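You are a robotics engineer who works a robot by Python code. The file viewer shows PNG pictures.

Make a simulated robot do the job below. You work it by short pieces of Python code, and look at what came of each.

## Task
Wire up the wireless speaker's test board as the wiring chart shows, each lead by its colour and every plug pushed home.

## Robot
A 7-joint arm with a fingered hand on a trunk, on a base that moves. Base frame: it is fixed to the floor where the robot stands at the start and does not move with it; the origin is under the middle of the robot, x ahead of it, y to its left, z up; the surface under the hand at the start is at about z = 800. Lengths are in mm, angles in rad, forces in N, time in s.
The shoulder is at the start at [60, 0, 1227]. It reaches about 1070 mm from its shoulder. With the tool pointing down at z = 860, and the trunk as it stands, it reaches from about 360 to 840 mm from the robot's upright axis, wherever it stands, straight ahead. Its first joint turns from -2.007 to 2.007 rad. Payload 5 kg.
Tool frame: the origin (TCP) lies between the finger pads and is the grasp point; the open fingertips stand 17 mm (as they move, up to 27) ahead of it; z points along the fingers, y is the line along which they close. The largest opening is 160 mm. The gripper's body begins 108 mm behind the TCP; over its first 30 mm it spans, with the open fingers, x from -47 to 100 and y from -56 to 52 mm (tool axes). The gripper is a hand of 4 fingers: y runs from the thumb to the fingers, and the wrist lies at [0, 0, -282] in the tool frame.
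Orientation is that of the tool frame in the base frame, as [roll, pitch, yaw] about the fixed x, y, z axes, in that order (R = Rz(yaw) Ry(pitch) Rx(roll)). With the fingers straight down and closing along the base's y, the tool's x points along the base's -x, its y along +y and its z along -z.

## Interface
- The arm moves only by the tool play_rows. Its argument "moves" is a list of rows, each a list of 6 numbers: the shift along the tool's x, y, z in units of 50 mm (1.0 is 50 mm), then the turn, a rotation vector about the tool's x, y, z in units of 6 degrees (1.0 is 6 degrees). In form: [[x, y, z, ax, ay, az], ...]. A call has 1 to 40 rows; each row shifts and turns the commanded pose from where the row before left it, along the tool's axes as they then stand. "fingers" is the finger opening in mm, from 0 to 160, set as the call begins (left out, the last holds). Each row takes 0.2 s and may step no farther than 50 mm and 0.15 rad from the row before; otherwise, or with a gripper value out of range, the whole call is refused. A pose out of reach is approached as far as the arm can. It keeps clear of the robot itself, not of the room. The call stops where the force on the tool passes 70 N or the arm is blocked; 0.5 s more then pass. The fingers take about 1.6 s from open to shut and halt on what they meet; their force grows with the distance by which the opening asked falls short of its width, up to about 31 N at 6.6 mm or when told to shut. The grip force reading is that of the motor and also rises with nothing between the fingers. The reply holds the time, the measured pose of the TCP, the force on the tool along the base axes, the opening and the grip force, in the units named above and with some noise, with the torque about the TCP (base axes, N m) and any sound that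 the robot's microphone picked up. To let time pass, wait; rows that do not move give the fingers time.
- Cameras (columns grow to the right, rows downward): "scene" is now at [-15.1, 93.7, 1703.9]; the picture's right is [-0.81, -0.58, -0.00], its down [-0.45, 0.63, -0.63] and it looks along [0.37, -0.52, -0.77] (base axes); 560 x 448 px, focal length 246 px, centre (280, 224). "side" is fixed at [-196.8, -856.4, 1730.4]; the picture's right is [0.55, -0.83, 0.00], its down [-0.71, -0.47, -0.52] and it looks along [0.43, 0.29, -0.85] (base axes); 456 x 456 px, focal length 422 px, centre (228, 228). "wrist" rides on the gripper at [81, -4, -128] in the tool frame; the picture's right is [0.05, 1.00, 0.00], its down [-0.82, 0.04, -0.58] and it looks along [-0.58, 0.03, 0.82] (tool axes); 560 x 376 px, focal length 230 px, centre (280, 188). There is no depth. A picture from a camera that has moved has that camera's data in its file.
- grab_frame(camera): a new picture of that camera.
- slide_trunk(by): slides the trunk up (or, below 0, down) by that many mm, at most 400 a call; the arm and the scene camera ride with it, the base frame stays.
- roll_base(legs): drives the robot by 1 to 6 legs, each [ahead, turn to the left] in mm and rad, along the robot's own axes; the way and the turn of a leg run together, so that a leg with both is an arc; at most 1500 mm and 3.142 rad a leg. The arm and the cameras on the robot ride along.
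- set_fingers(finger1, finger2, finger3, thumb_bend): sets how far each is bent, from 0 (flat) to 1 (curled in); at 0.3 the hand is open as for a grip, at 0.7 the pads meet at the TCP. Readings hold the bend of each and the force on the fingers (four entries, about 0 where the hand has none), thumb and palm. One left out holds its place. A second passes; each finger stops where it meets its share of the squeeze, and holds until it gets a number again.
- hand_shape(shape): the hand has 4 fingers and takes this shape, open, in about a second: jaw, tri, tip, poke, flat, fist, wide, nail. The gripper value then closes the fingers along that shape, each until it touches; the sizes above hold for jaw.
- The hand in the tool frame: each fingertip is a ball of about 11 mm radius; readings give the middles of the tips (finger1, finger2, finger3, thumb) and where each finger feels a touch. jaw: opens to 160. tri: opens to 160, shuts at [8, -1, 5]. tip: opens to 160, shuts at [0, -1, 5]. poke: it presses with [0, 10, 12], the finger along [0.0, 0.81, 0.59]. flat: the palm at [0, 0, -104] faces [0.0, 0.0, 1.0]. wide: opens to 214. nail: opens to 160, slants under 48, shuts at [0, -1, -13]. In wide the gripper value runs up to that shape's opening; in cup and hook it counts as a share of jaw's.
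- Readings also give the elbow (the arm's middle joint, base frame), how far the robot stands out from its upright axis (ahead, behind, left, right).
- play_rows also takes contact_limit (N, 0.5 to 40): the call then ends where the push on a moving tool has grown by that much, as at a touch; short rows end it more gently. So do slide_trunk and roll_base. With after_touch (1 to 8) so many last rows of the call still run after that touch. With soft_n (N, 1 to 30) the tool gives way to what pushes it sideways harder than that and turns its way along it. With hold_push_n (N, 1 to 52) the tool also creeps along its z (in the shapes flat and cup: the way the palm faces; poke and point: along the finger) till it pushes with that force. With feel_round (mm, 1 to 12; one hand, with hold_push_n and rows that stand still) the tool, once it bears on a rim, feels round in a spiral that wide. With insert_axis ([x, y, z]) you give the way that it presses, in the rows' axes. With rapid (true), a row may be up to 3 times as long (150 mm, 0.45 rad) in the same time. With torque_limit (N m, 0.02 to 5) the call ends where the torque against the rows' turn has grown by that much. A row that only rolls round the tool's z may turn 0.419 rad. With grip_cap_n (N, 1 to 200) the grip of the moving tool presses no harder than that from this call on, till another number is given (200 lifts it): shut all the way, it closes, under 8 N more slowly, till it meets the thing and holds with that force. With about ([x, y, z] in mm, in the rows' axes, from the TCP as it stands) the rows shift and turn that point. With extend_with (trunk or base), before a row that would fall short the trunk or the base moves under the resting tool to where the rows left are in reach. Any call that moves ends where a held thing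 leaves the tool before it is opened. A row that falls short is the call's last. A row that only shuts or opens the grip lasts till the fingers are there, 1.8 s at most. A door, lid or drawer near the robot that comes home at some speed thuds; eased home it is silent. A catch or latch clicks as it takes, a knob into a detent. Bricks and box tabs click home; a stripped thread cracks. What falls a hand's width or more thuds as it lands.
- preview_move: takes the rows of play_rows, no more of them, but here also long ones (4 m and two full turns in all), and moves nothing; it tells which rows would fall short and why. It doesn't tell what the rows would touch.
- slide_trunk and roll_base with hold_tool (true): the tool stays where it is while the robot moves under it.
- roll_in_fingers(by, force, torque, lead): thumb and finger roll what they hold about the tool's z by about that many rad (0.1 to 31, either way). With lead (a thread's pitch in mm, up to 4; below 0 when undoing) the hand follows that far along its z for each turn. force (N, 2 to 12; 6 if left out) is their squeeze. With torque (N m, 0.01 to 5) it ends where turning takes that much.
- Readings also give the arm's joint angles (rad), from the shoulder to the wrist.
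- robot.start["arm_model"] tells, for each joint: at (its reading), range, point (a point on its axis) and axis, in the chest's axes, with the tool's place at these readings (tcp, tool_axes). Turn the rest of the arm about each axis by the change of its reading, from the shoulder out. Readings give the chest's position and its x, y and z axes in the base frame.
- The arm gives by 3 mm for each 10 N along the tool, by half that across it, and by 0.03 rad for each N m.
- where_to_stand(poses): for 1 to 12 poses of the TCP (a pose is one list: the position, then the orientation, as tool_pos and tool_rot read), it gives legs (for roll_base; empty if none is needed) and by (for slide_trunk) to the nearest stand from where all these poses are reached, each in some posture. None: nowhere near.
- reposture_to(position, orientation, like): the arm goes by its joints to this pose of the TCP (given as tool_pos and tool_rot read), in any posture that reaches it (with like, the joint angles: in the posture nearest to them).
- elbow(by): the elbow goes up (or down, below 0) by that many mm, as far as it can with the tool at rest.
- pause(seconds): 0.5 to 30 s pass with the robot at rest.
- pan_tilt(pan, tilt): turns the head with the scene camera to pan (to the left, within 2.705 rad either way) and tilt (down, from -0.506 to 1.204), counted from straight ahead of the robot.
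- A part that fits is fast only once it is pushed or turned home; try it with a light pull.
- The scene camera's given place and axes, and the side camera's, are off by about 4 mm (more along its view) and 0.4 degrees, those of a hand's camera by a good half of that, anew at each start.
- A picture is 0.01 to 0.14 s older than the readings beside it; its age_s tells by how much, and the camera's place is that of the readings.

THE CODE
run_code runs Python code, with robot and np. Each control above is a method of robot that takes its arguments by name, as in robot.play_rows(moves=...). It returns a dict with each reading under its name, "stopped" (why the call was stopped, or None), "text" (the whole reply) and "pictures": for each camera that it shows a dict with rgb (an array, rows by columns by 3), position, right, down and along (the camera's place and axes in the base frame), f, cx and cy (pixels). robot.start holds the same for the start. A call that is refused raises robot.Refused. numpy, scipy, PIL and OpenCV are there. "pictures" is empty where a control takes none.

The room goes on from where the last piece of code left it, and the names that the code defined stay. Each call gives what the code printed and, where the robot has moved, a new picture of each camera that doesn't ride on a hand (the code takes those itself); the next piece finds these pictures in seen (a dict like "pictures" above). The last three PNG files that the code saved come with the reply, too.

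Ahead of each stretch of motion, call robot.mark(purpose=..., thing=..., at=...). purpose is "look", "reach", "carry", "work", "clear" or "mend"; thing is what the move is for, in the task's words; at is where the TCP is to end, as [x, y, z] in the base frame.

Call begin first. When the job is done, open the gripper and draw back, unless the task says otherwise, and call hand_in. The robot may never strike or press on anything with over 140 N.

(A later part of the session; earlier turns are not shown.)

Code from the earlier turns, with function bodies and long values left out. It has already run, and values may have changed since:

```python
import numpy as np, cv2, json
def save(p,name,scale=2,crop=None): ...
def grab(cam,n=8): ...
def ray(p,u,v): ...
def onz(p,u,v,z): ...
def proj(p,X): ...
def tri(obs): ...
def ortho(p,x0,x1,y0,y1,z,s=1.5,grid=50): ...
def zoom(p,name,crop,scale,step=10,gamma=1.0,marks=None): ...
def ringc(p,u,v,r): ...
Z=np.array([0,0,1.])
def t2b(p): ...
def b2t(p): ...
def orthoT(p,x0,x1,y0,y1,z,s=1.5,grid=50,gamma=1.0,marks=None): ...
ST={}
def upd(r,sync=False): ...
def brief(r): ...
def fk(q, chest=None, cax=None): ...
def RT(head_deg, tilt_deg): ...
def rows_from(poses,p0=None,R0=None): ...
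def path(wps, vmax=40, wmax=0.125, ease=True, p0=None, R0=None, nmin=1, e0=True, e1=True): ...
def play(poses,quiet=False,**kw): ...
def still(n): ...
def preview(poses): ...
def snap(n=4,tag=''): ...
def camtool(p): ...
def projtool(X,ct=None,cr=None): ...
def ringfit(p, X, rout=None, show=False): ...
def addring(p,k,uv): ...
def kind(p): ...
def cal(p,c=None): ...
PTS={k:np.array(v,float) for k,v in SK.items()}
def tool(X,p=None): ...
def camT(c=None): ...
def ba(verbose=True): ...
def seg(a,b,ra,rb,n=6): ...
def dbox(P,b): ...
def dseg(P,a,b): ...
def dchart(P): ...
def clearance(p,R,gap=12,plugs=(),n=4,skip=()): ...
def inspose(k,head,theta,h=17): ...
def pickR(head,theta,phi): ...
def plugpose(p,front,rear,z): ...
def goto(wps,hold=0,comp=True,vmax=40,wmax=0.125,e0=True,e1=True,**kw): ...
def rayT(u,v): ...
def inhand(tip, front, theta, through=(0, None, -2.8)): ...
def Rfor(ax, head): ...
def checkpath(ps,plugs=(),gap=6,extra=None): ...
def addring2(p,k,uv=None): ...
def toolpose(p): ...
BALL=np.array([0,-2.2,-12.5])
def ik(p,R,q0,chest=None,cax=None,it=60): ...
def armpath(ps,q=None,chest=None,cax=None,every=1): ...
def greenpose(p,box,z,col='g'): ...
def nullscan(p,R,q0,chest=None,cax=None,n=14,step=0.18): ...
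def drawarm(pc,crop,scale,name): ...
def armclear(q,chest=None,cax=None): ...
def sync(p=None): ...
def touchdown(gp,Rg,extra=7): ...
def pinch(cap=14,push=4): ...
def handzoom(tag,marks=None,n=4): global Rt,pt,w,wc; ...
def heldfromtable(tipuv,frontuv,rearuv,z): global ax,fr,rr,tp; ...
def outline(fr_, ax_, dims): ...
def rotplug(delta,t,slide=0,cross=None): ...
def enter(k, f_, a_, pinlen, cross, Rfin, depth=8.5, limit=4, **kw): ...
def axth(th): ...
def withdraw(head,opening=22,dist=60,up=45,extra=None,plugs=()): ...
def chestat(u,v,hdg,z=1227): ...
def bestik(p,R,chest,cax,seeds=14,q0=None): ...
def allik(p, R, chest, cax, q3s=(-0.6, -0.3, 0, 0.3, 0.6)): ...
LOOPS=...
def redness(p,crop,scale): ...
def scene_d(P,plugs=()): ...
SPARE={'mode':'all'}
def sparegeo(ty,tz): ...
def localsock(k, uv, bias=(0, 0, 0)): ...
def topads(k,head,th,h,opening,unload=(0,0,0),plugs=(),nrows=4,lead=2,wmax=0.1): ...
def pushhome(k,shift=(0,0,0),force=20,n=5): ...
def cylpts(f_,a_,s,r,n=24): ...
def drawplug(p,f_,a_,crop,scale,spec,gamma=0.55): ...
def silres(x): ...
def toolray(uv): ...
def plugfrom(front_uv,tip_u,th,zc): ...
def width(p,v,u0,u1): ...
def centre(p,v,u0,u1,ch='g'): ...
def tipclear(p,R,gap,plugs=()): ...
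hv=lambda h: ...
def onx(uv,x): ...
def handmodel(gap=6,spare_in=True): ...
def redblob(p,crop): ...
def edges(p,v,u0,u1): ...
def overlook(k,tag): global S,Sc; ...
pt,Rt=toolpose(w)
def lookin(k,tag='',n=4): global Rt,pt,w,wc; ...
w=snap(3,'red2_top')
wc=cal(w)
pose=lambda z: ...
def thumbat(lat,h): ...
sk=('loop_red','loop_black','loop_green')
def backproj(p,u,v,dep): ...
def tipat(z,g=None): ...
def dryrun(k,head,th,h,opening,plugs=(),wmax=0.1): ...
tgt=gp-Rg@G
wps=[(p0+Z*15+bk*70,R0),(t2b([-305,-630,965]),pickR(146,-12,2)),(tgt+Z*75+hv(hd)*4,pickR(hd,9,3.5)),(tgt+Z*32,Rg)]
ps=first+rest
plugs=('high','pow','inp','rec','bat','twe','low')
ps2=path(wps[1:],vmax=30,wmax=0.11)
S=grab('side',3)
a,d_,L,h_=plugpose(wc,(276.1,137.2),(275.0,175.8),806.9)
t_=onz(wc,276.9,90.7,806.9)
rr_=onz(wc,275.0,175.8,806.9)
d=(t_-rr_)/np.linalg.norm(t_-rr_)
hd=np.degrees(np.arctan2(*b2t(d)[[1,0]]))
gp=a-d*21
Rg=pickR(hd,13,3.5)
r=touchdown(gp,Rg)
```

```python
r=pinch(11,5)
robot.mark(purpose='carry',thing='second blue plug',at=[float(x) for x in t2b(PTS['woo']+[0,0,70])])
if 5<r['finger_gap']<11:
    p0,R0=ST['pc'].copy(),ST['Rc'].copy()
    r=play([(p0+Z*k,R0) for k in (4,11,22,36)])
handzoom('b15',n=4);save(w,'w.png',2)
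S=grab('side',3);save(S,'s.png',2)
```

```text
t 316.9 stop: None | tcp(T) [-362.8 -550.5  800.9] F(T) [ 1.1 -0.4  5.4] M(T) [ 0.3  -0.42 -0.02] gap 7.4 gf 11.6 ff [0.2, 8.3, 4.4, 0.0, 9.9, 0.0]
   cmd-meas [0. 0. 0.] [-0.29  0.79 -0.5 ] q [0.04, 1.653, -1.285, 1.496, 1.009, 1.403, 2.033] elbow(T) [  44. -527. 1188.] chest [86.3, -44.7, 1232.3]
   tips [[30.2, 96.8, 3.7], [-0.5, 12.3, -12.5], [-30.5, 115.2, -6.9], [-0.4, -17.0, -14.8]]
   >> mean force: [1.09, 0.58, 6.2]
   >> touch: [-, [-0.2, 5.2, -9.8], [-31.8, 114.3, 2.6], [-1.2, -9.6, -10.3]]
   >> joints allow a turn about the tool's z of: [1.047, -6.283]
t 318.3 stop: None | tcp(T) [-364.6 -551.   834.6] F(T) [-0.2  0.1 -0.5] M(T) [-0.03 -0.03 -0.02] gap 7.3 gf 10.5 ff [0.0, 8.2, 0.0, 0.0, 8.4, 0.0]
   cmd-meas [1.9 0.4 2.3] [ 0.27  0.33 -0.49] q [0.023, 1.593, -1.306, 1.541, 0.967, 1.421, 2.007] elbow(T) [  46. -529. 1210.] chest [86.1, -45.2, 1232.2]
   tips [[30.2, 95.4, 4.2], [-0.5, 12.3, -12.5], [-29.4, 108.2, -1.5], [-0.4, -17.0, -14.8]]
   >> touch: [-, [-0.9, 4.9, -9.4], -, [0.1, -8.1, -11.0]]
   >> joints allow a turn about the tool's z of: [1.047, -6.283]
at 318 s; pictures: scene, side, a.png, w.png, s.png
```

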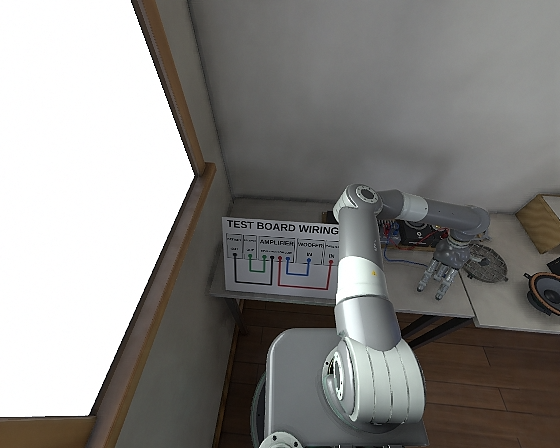

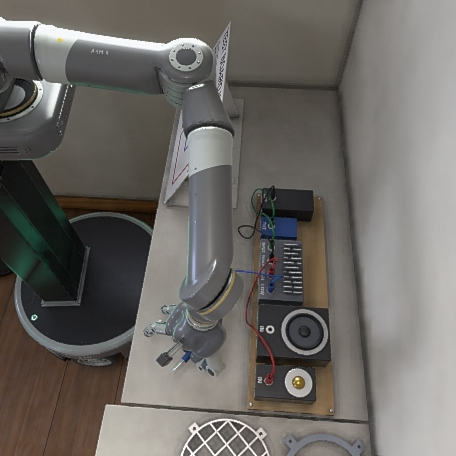

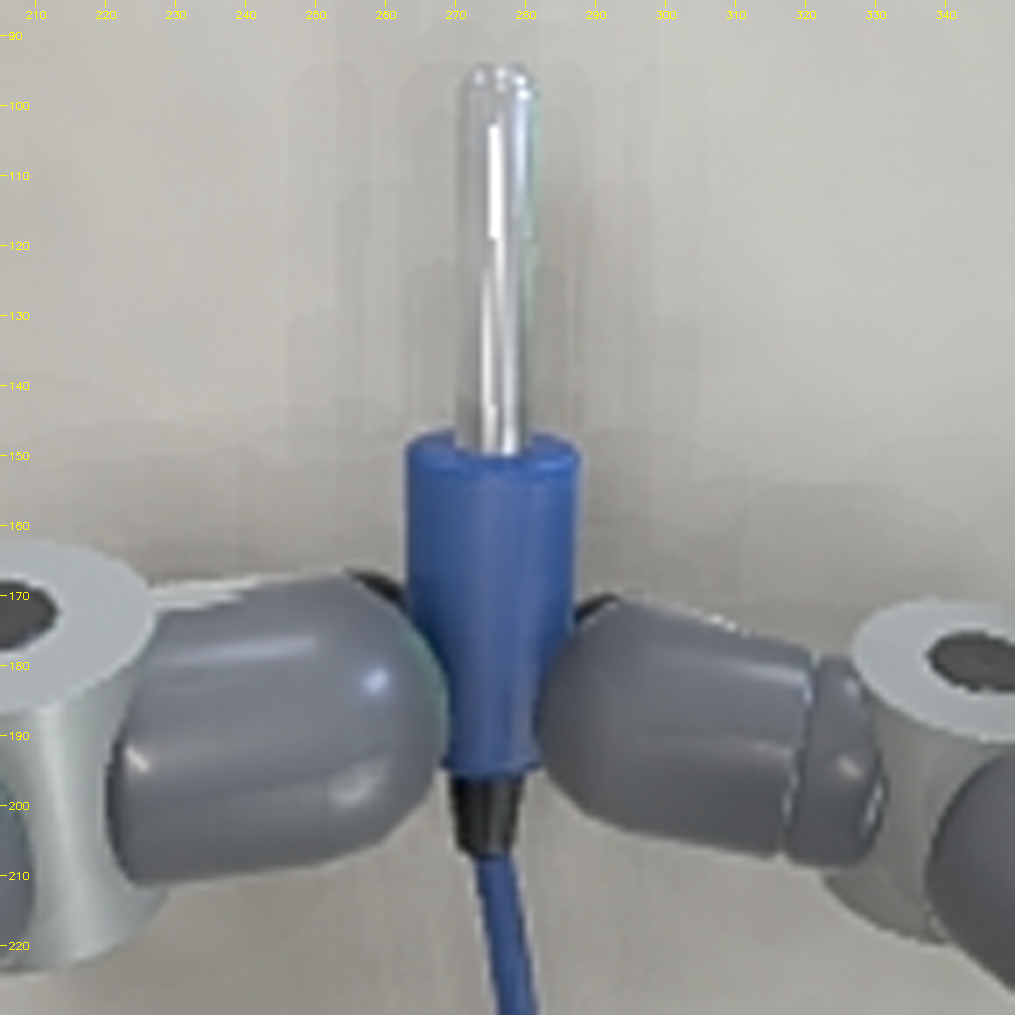

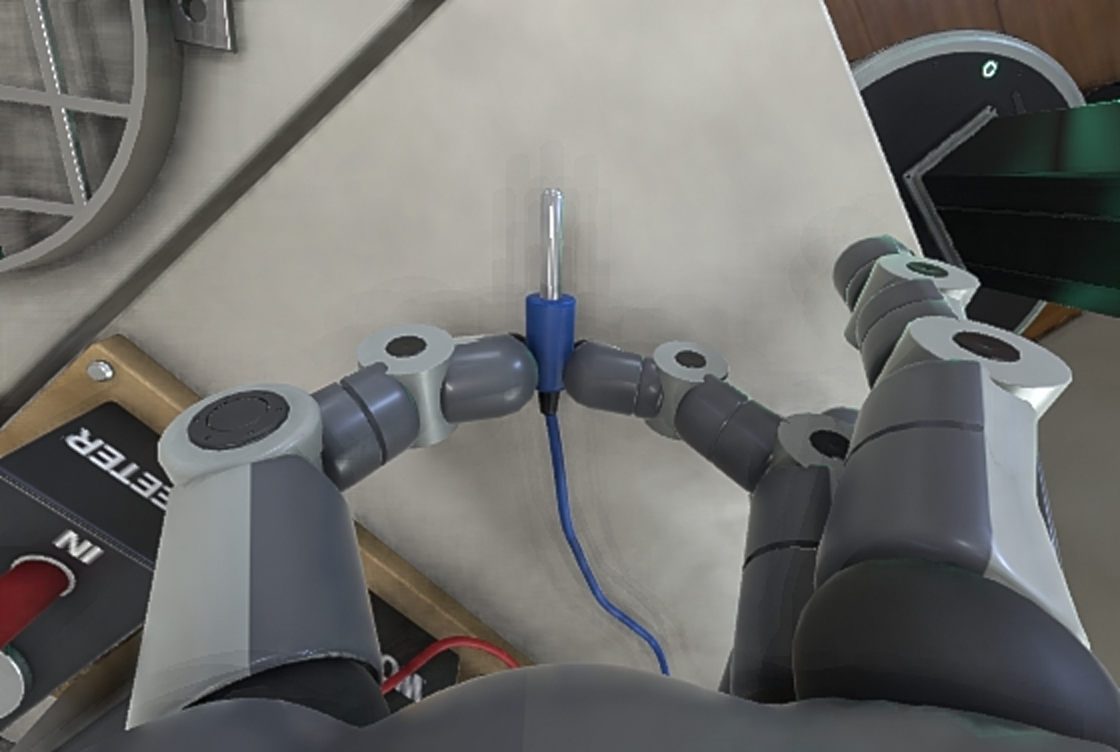

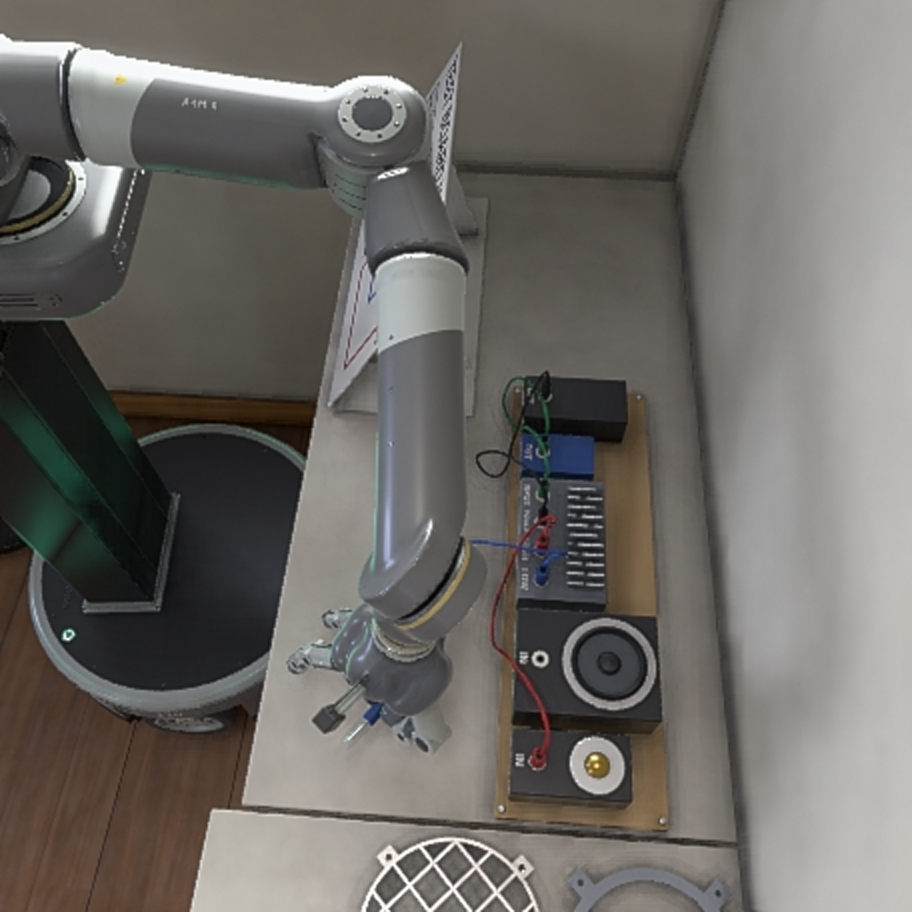

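```python
fr=np.array([20.4,-2.55,-1.6]);ax=axth(10.5);ax[1]=-0.028;ax/=np.linalg.norm(ax);tp=fr+ax*30;rr=fr-ax*27.4
print(projtool(np.array([tp,fr,rr]),*camT()).round(1).tolist())
SPARE['mode']='full'
for lean in (100,106,112,118,124,130):
    R=Rfor(ax,lean);row=[]
    for dep in (0,14,22,30):
        p=t2b(PTS['woo']-[0,0,dep])-R@tp
        c=clearance(p,R,8,plugs,2,sk);row.append((dep,[(int(x[0]),x[1],x[2]) for x in c]))
    print(lean,row)
for th in (25,40,55):
    row=[]
    for lean in (100,110,120,130,140):
        R=Rfor(axth(th),lean);p=t2b(PTS['woo']+[0,0,21])-R@BALL
        c=clearance(p,R,12,plugs,1,sk)[0];row.append((lean,int(c[0]),c[1],c[2]))
    print(th,row)
S=grab('side',8);Sc=cal(S)
zoom(S,'s.png',(215,235,335,405),6,gamma=0.7,marks=proj(Sc,t2b(np.array(LOOPS['red'],float))))
```

```text
[[276.1, 94.6], [275.3, 149.7], [274.8, 191.7]]
100 [(0, [(-1, 'spare', 'p_low'), (21, 'spare', 'p_high')]), (14, [(-5, 'spare', 'p_low'), (14, 'spare', 'm_inp')]), (22, [(-5, 'spare', 'p_low'), (6, 'spare', 'm_inp')]), (30, [(-6, 'spare', 'p_low'), (-2, 'spare', 'm_inp')])]
106 [(0, [(9, 'spare', 'p_low'), (25, 'thumb', 'p_twe')]), (14, [(5, 'spare', 'p_low'), (14, 'spare', 'm_inp')]), (22, [(5, 'spare', 'p_low'), (6, 'spare', 'm_inp')]), (30, [(-2, 'spare', 'm_inp'), (0, 'spare', 'p_low')])]
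112 [(0, [(17, 'thumb', 'p_twe'), (18, 'spare', 'p_low')]), (14, [(14, 'spare', 'm_inp'), (14, 'spare', 'p_low')]), (22, [(7, 'spare', 'm_inp'), (12, 'hubs', 'm_woo')]), (30, [(0, 'spare', 'm_inp'), (4, 'hubs', 'm_woo')])]
118 [(0, [(9, 'thumb', 'p_twe'), (27, 'spare', 'p_low')]), (14, [(8, 'thumb', 'p_twe'), (18, 'spare', 'm_inp')]), (22, [(7, 'thumb', 'p_twe'), (12, 'hubs', 'm_woo')]), (30, [(4, 'hubs', 'm_woo'), (7, 'spare', 'm_inp')])]
124 [(0, [(3, 'thumb', 'p_twe'), (32, 'hubs', 'woocone')]), (14, [(2, 'thumb', 'p_twe'), (20, 'hubs', 'm_woo')]), (22, [(2, 'thumb', 'p_twe'), (12, 'hubs', 'm_woo')]), (30, [(1, 'thumb', 'p_twe'), (4, 'hubs', 'm_woo')])]
130 [(0, [(0, 'thumb', 'p_twe'), (31, 'hubs', 'woocone')]), (14, [(-1, 'thumb', 'p_twe'), (18, 'hubs', 'woocone')]), (22, [(-1, 'thumb', 'p_twe'), (11, 'hubs', 'woocone')]), (30, [(-2, 'thumb', 'p_twe'), (4, 'hubs', 'm_woo')])]
25 [(100, -11, 'spare', 'p_low'), (110, -6, 'spare', 'm_inp'), (120, 6, 'thumb', 'p_twe'), (130, 3, 'hubs', 'woocone'), (140, -3, 'thumb', 'p_twe')]
40 [(100, -11, 'spare', 'p_low'), (110, -6, 'spare', 'p_low'), (120, 7, 'thumb', 'p_twe'), (130, 6, 'hubs', 'woocone'), (140, 5, 'hubs', 'woocone')]
55 [(100, -8, 'spare', 'p_low'), (110, -8, 'spare', 'p_low'), (120, 6, 'spare', 'p_low'), (130, 9, 'hubs', 'woocone'), (140, 8, 'tips', 'woocone')]
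at 318 s; pictures: s.png
```

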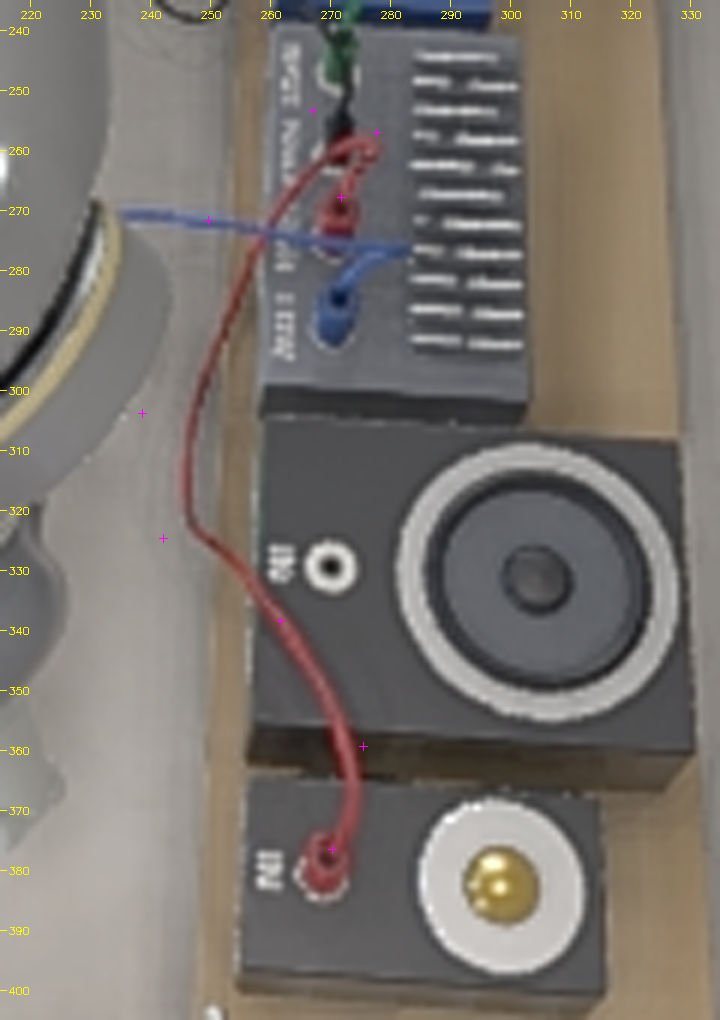

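```python
LOOPS['red']=np.array([[-177,-718,890],[-165,-728,920],[-155,-705,915],[-185,-685,880],[-250,-668,850],[-295,-668,860],[-340,-703,900],[-385,-722,925],[-409,-719,895]],float)
sync(w)
Ri=Rfor(ax,116);pend=t2b(PTS['woo']+[-1,-0.5,22])-Ri@tp
wps=[(t2b([-348,-560,900]),pickR(136,-8,2.5)),(t2b([-305,-600,985]),RT(124,-52)),(t2b([-283,-675,988]),Rfor(ax,117)),(t2b(b2t(pend)+[6,10,14]),Ri),(pend,Ri)]
ps=path(wps,vmax=26,wmax=0.1)
print(len(ps));armpath(ps,every=3);checkpath(ps,plugs,8,extra=[tp,fr])
robot.mark(purpose='carry',thing='second blue plug',at=[float(x) for x in pend])
r=play(ps,grip_cap_n=15)
overlook('woo','b16')
```

```text
22
arm: [(89, 'chart', np.float64(0.0)), (164, 'chart', np.float64(0.0)), (229, 'chart', np.float64(0.0)), (274, 'chart', np.float64(0.0)), (276, 'table', np.float64(0.0)), (223, 'table', np.float64(0.0)), (168, 'table', np.float64(0.0)), (133, 'table', np.float64(0.0))] 
 q end [ 0.64  1.35 -0.6   1.45  1.34  2.16  1.44] elbow [-162. -457. 1286.] wrist [-428. -474.  993.]
clear: [(27.0, 'spare', 'table'), (42.0, 'spare', 'table'), (62.0, 'spare', 'table'), (76.0, 'spare', 'table'), (88.0, 'spare', 'table'), (99, 'held', 'table'), (109, 'held', 'table'), (114.0, 'hubs', 'loop_red'), (119.0, 'hubs', 'loop_red'), (123.0, 'hubs', 'loop_red'), (125.0, 'hubs', 'loop_red'), (124.0, 'hubs', 'loop_red'), (117, 'held', 'loop_red'), (107, 'held', 'loop_red'), (96, 'held', 'loop_red'), (84, 'held', 'loop_red'), (72, 'held', 'loop_red'), (62, 'held', 'loop_red'), (48, 'held', 'loop_red'), (30, 'held', 'loop_red'), (20.0, 'hubs', 'loop_red'), (13.0, 'hubs', 'loop_red')]
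t 323.2 stop: None | tcp(T) [-305.4 -721.5  941. ] F(T) [ 0.9  0.1 -0.3] M(T) [ 0.05  0.01 -0.01] gap 5.9 gf 15.1 ff [0.0, 11.9, 0.1, 0.0, 12.0, 0.0]
   cmd-meas [-0.8 -1.3  0.9] [-0.04  0.04 -0.38] q [0.648, 1.347, -0.593, 1.449, 1.337, 2.159, 1.438] elbow(T) [-163. -459. 1285.] chest [85.8, -44.4, 1231.9]
   tips [[30.2, 95.4, 4.2], [-0.5, 12.3, -12.5], [-29.4, 108.2, -1.5], [-0.3, -16.9, -13.8]]
   >> touch: [-, [0.9, 5.1, -9.5], -, [1.1, -7.2, -11.1]]
   >> joints allow a turn about the tool's z of: [1.571, -4.538]
tip [-309.6 -718.5  891.5] socket [-309.3 -718.4  870.1] axis [ 0.001  0.001 -1.   ] px [[276.1, 94.6], [275.3, 149.7], [274.8, 191.7]]
at 323 s; pictures: scene, side, a.png, w.png, s.png
```

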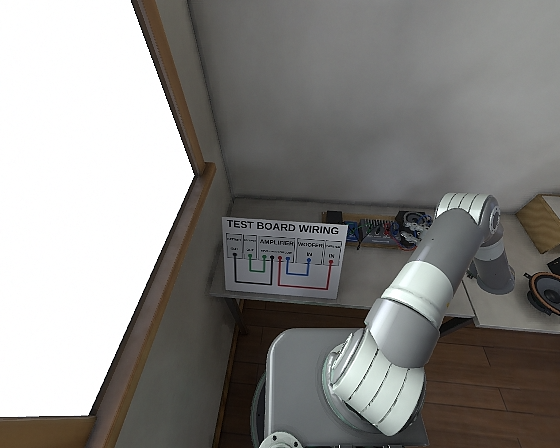

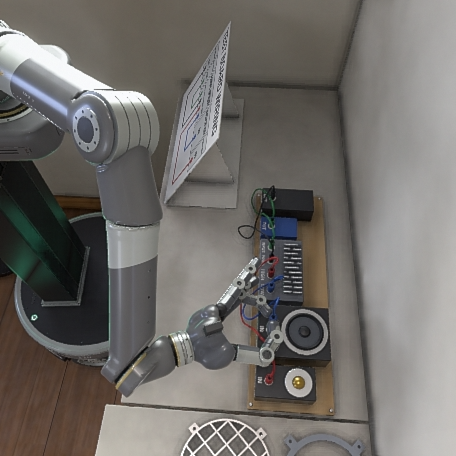

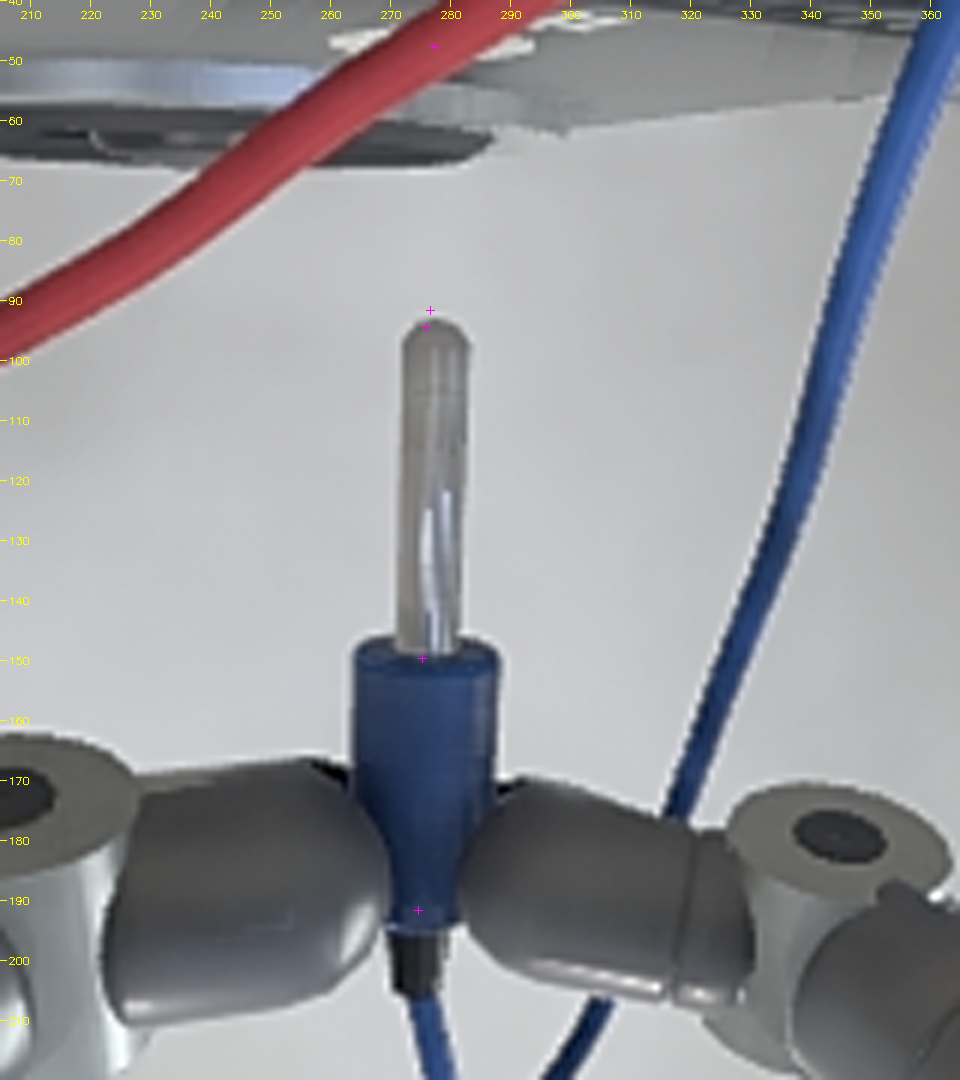

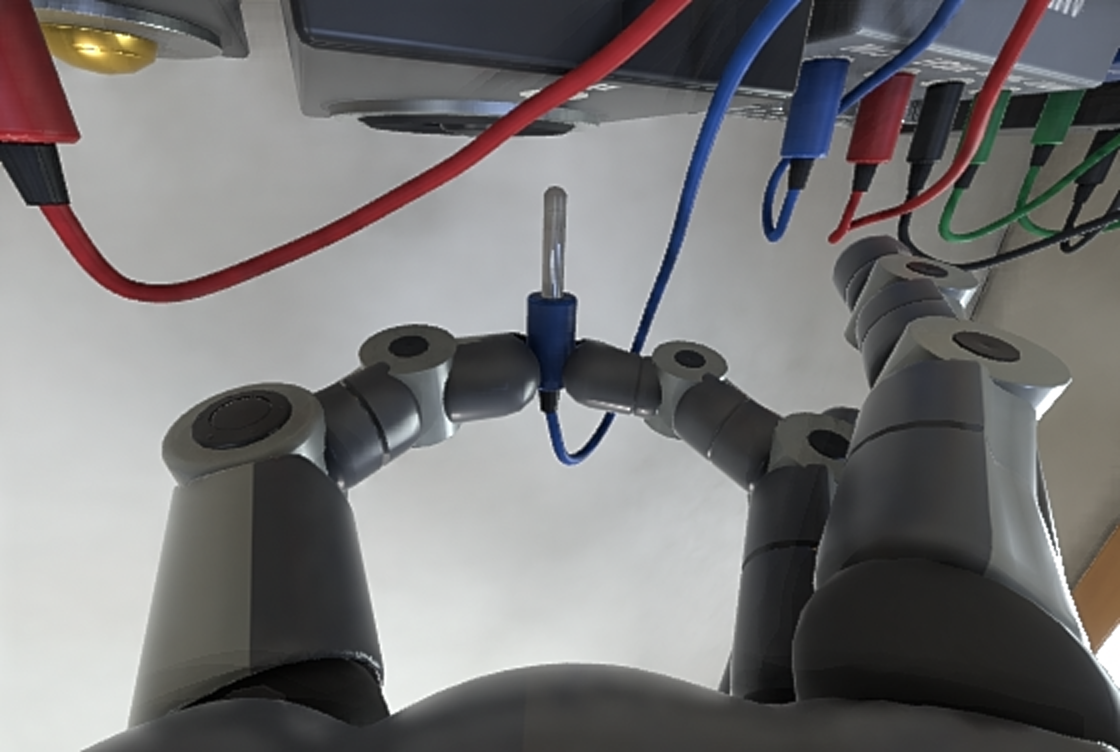

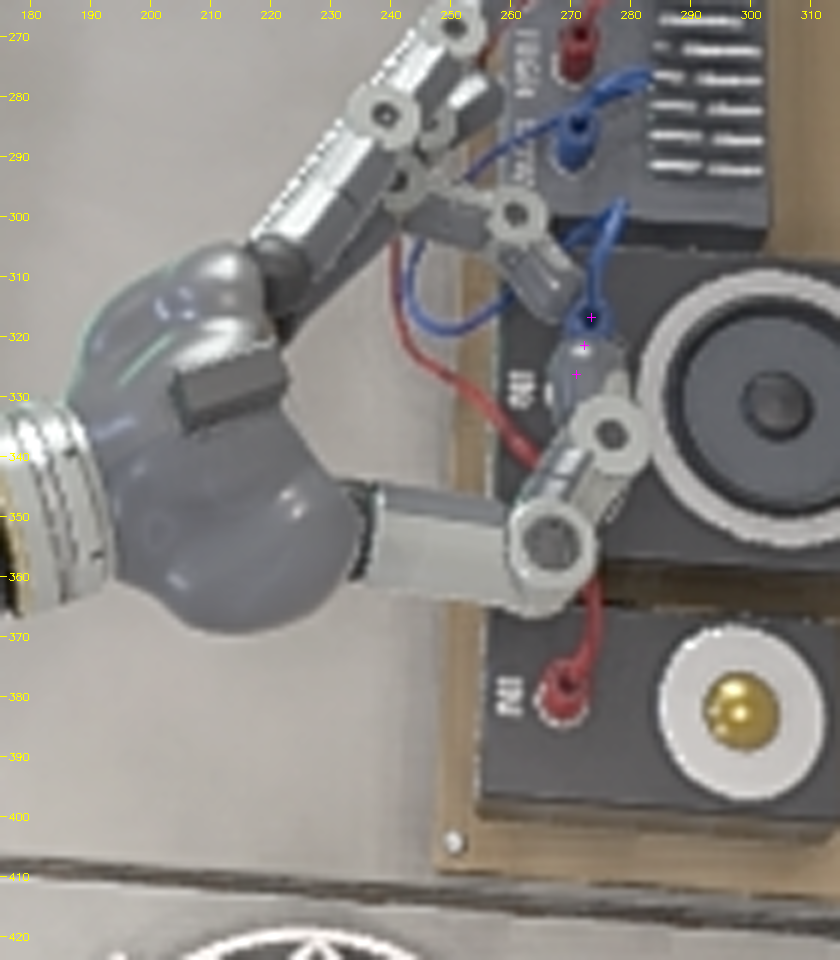

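```python
fr=np.array([20.95,-2.2,-1.5]);ax=axth(10.2);ax[1]=-0.012;ax/=np.linalg.norm(ax);tp=fr+ax*30;rr=fr-ax*27.4
print(projtool(np.array([tp,fr,rr]),*camT()).round(1).tolist())
Pm=t2b(PTS['woo']);dep=(Pm-np.array(wc['position']))@np.array(wc['along'])
Ps=backproj(wc,277.0,47.3,dep);print(b2t(Ps-Pm).round(1))
goal=Ps+hv(116)*0.8;goal[2]=870.1
sync(w);Ri=Rfor(ax,116)
robot.mark(purpose='work',thing='second blue plug into WOOFER IN',at=[float(x) for x in tipat(-30)[0]])
r=play([tipat(z) for z in (17,12,7.5,4)],contact_limit=4)
overlook('woo','b17')
print('goal',b2t(goal).round(1),proj(wc,goal))
```

```text
[[277.7, 93.6], [276.0, 148.8], [274.7, 190.9]]
[-0.1 -0.2 -0.3]
t 324.3 stop: None | tcp(T) [-306.7 -719.4  923. ] F(T) [-0.8 -0.   0.5] M(T) [ 0.01 -0.    0.04] gap 5.9 gf 15.3 ff [0.1, 11.8, 0.0, 0.0, 11.9, 0.1]
   cmd-meas [ 1.  -2.3  1.5] [ 0.13 -0.07  0.43] q [0.663, 1.381, -0.574, 1.429, 1.356, 2.15, 1.405] elbow(T) [-171. -454. 1273.] chest [85.6, -44.7, 1231.9]
   tips [[30.2, 95.4, 4.2], [-0.5, 12.3, -12.5], [-29.4, 108.2, -1.5], [-0.3, -16.9, -13.8]]
   >> touch: [-, [-0.2, 5.3, -9.8], -, [1.3, -7.0, -9.9]]
   >> joints allow a turn about the tool's z of: [1.571, -4.538]
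tip [-311.1 -716.5  874.2] socket [-309.3 -718.4  870.1] axis [-0.001 -0.002 -1.   ] px [[277.7, 93.6], [276.0, 148.8], [274.7, 190.9]]
goal [-309.8 -717.9  870.1] [279.12141415  85.1487455 ]
at 324 s; pictures: scene, side, a.png, w.png, s.png
```

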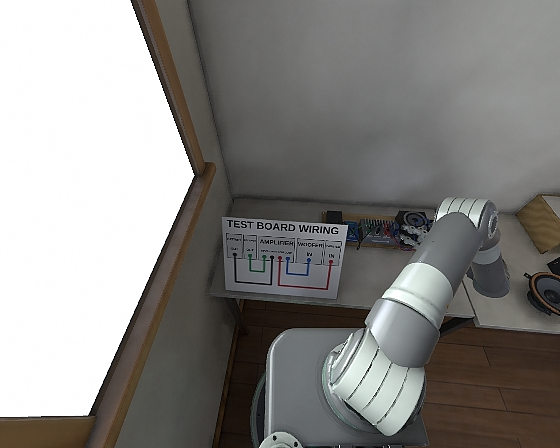

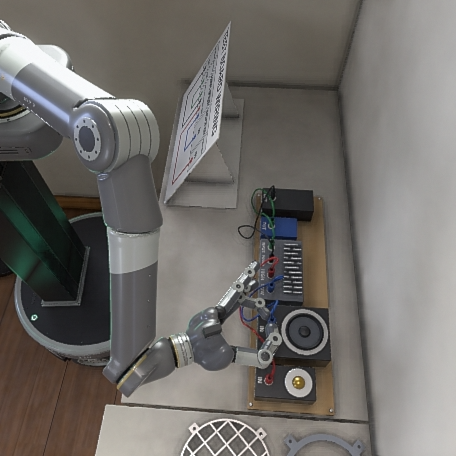

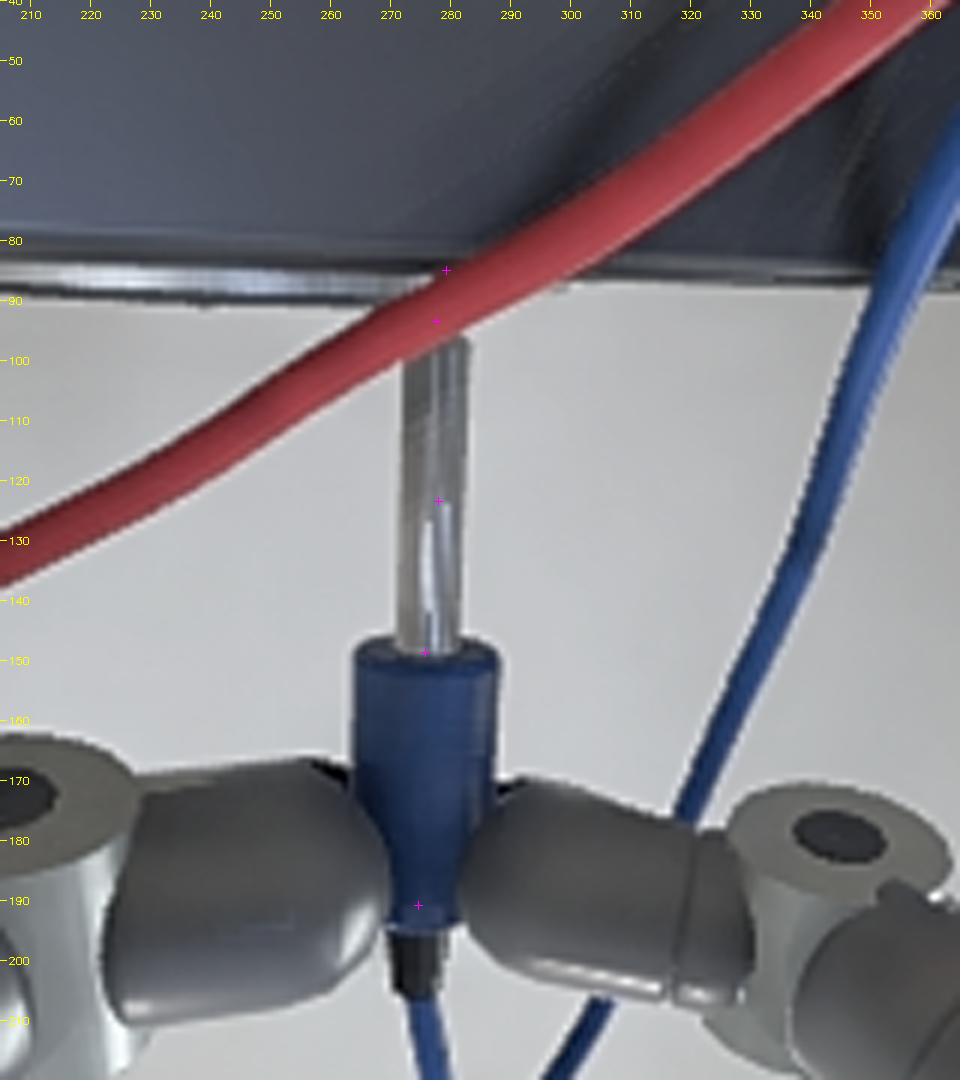

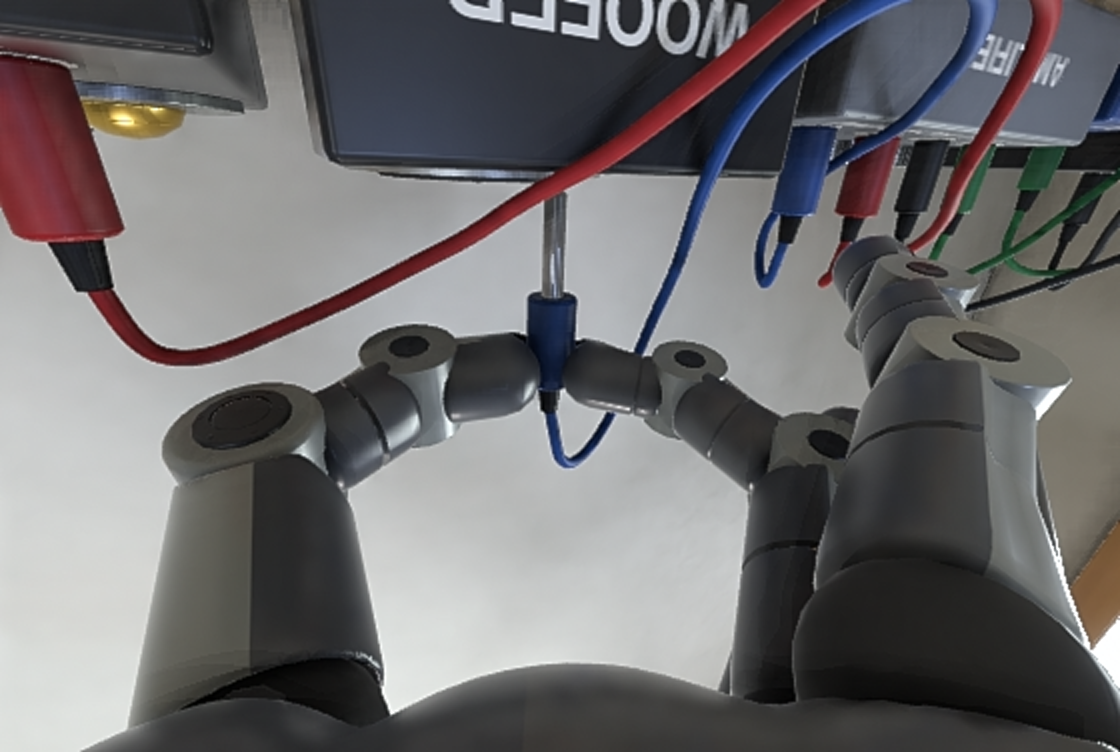

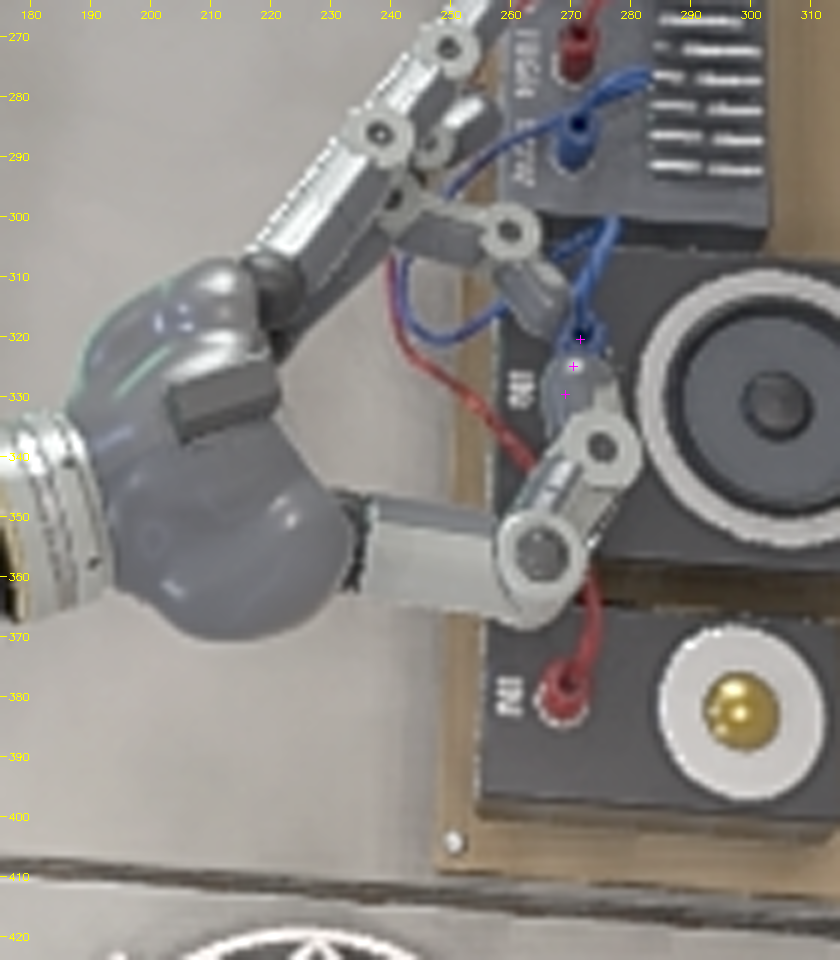

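```python
sync(w)
g2=goal+hv(116)*0.3
r=play([tipat(z,g2) for z in (3,1.5,0,-1.5,-3,-5,-7.5,-10.5,-13.5,-16.5,-19.5)],contact_limit=7)
lookin('woo','b18');save(w,'w.png',2)
```

```text
t 326.9 stop: None | tcp(T) [-305.  -721.5  903.4] F(T) [-0.7 -0.9  3.8] M(T) [0.   0.01 0.  ] gap 5.6 gf 15.0 ff [0.0, 13.3, 0.1, 0.0, 14.5, 0.0]
   cmd-meas [-0.9  0.1 -2.4] [ 0.2  -0.23 -0.21] q [0.675, 1.429, -0.56, 1.381, 1.37, 2.136, 1.401] elbow(T) [-171. -456. 1250.] chest [85.7, -44.2, 1231.9]
   tips [[30.2, 95.4, 4.2], [0.2, 11.5, -11.9], [-29.4, 108.2, -1.5], [-0.3, -16.9, -13.8]]
   >> touch: [-, [0.1, 4.7, -8.2], -, [1.7, -8.0, -9.6]]
   >> joints allow a turn about the tool's z of: [1.571, -4.538]
tip if unslipped [-310.3 -719.1  851.9] front [-310.2 -719.   881.9] socket [-309.3 -718.4  870.1]
at 327 s; pictures: scene, side, a.png, w.png
```

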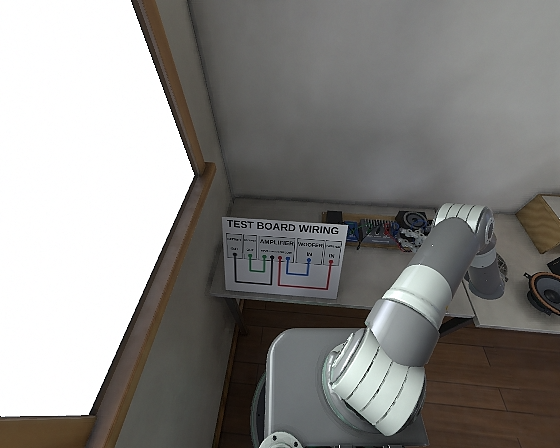

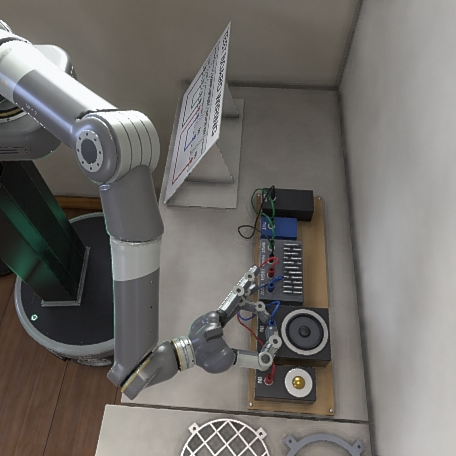

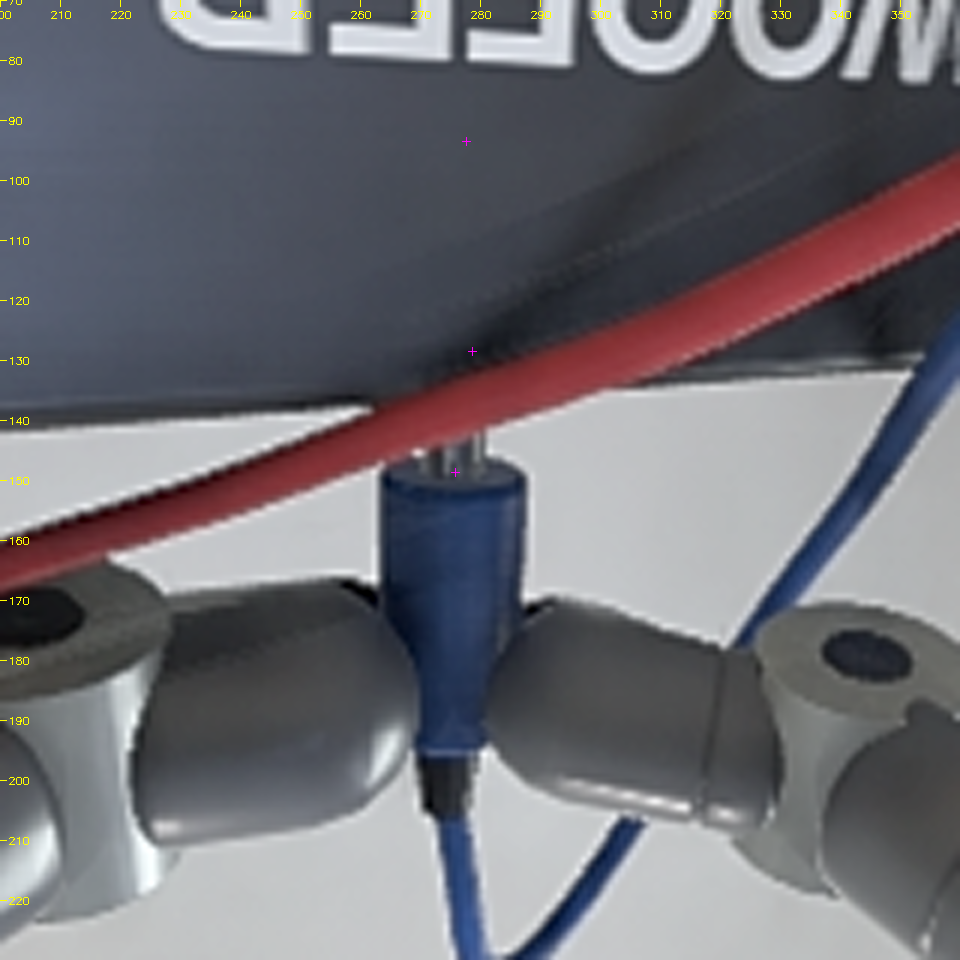

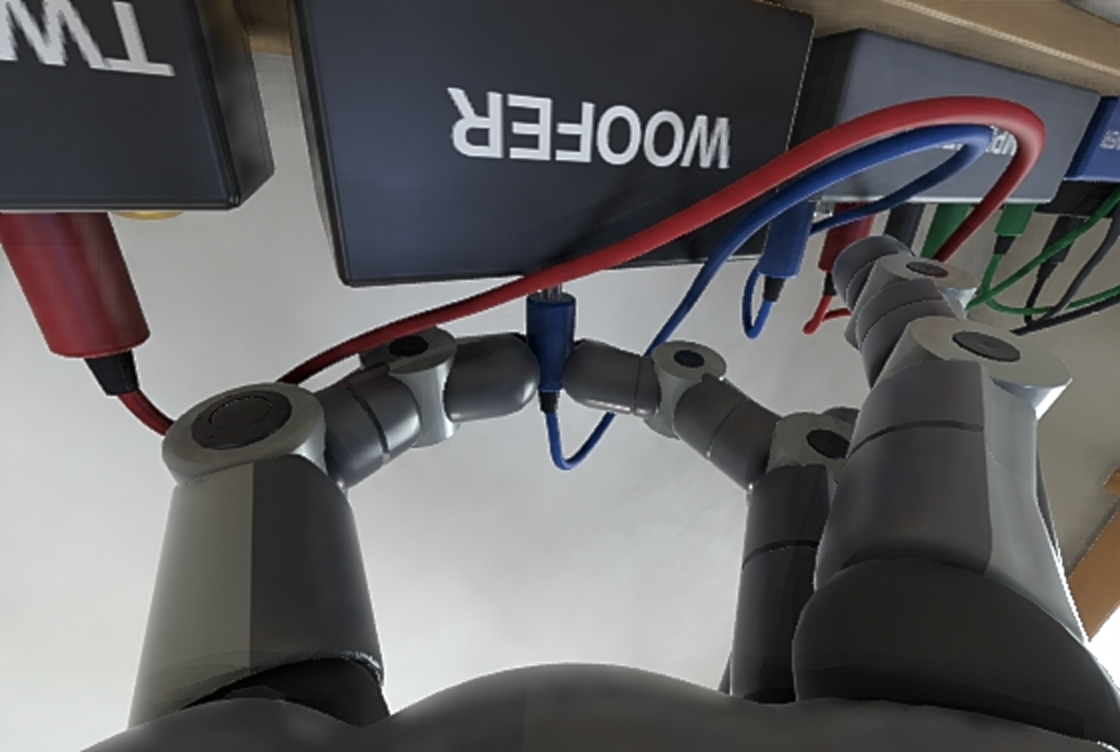

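```python
sync(w)
dn=[float(v) for v in Rt.T@-Z]
r=play(still(8),fingers=0,grip_cap_n=26,hold_push_n=18,insert_axis=dn)
lookin('woo','b19');save(w,'w.png',2)
```

```text
t 328.8 stop: None | tcp(T) [-304.8 -722.4  891.8] F(T) [-1.7  2.  10.8] M(T) [0.1  0.04 0.  ] gap 4.9 gf 26.2 ff [0.1, 22.8, 0.0, 0.0, 23.1, 0.1]
   cmd-meas [0. 0. 0.] [ 0.12 -0.02 -0.16] q [0.682, 1.454, -0.553, 1.354, 1.381, 2.128, 1.405] elbow(T) [-176. -454. 1245.] chest [84.8, -44.8, 1232.3]
   tips [[30.3, 94.3, 4.7], [0.2, 11.5, -11.9], [-29.4, 108.2, -1.5], [-0.3, -16.9, -13.8]]
   >> mean force: [-1.02, -0.06, 9.99]
   >> touch: [-, [2.0, 5.1, -7.0], -, [2.2, -7.8, -7.4]]
   >> joints allow a turn about the tool's z of: [1.571, -4.538]
tip if unslipped [-309.8 -719.6  840.4] front [-309.7 -719.4  870.4] socket [-309.3 -718.4  870.1]
at 329 s; pictures: scene, side, a.png, w.png
```

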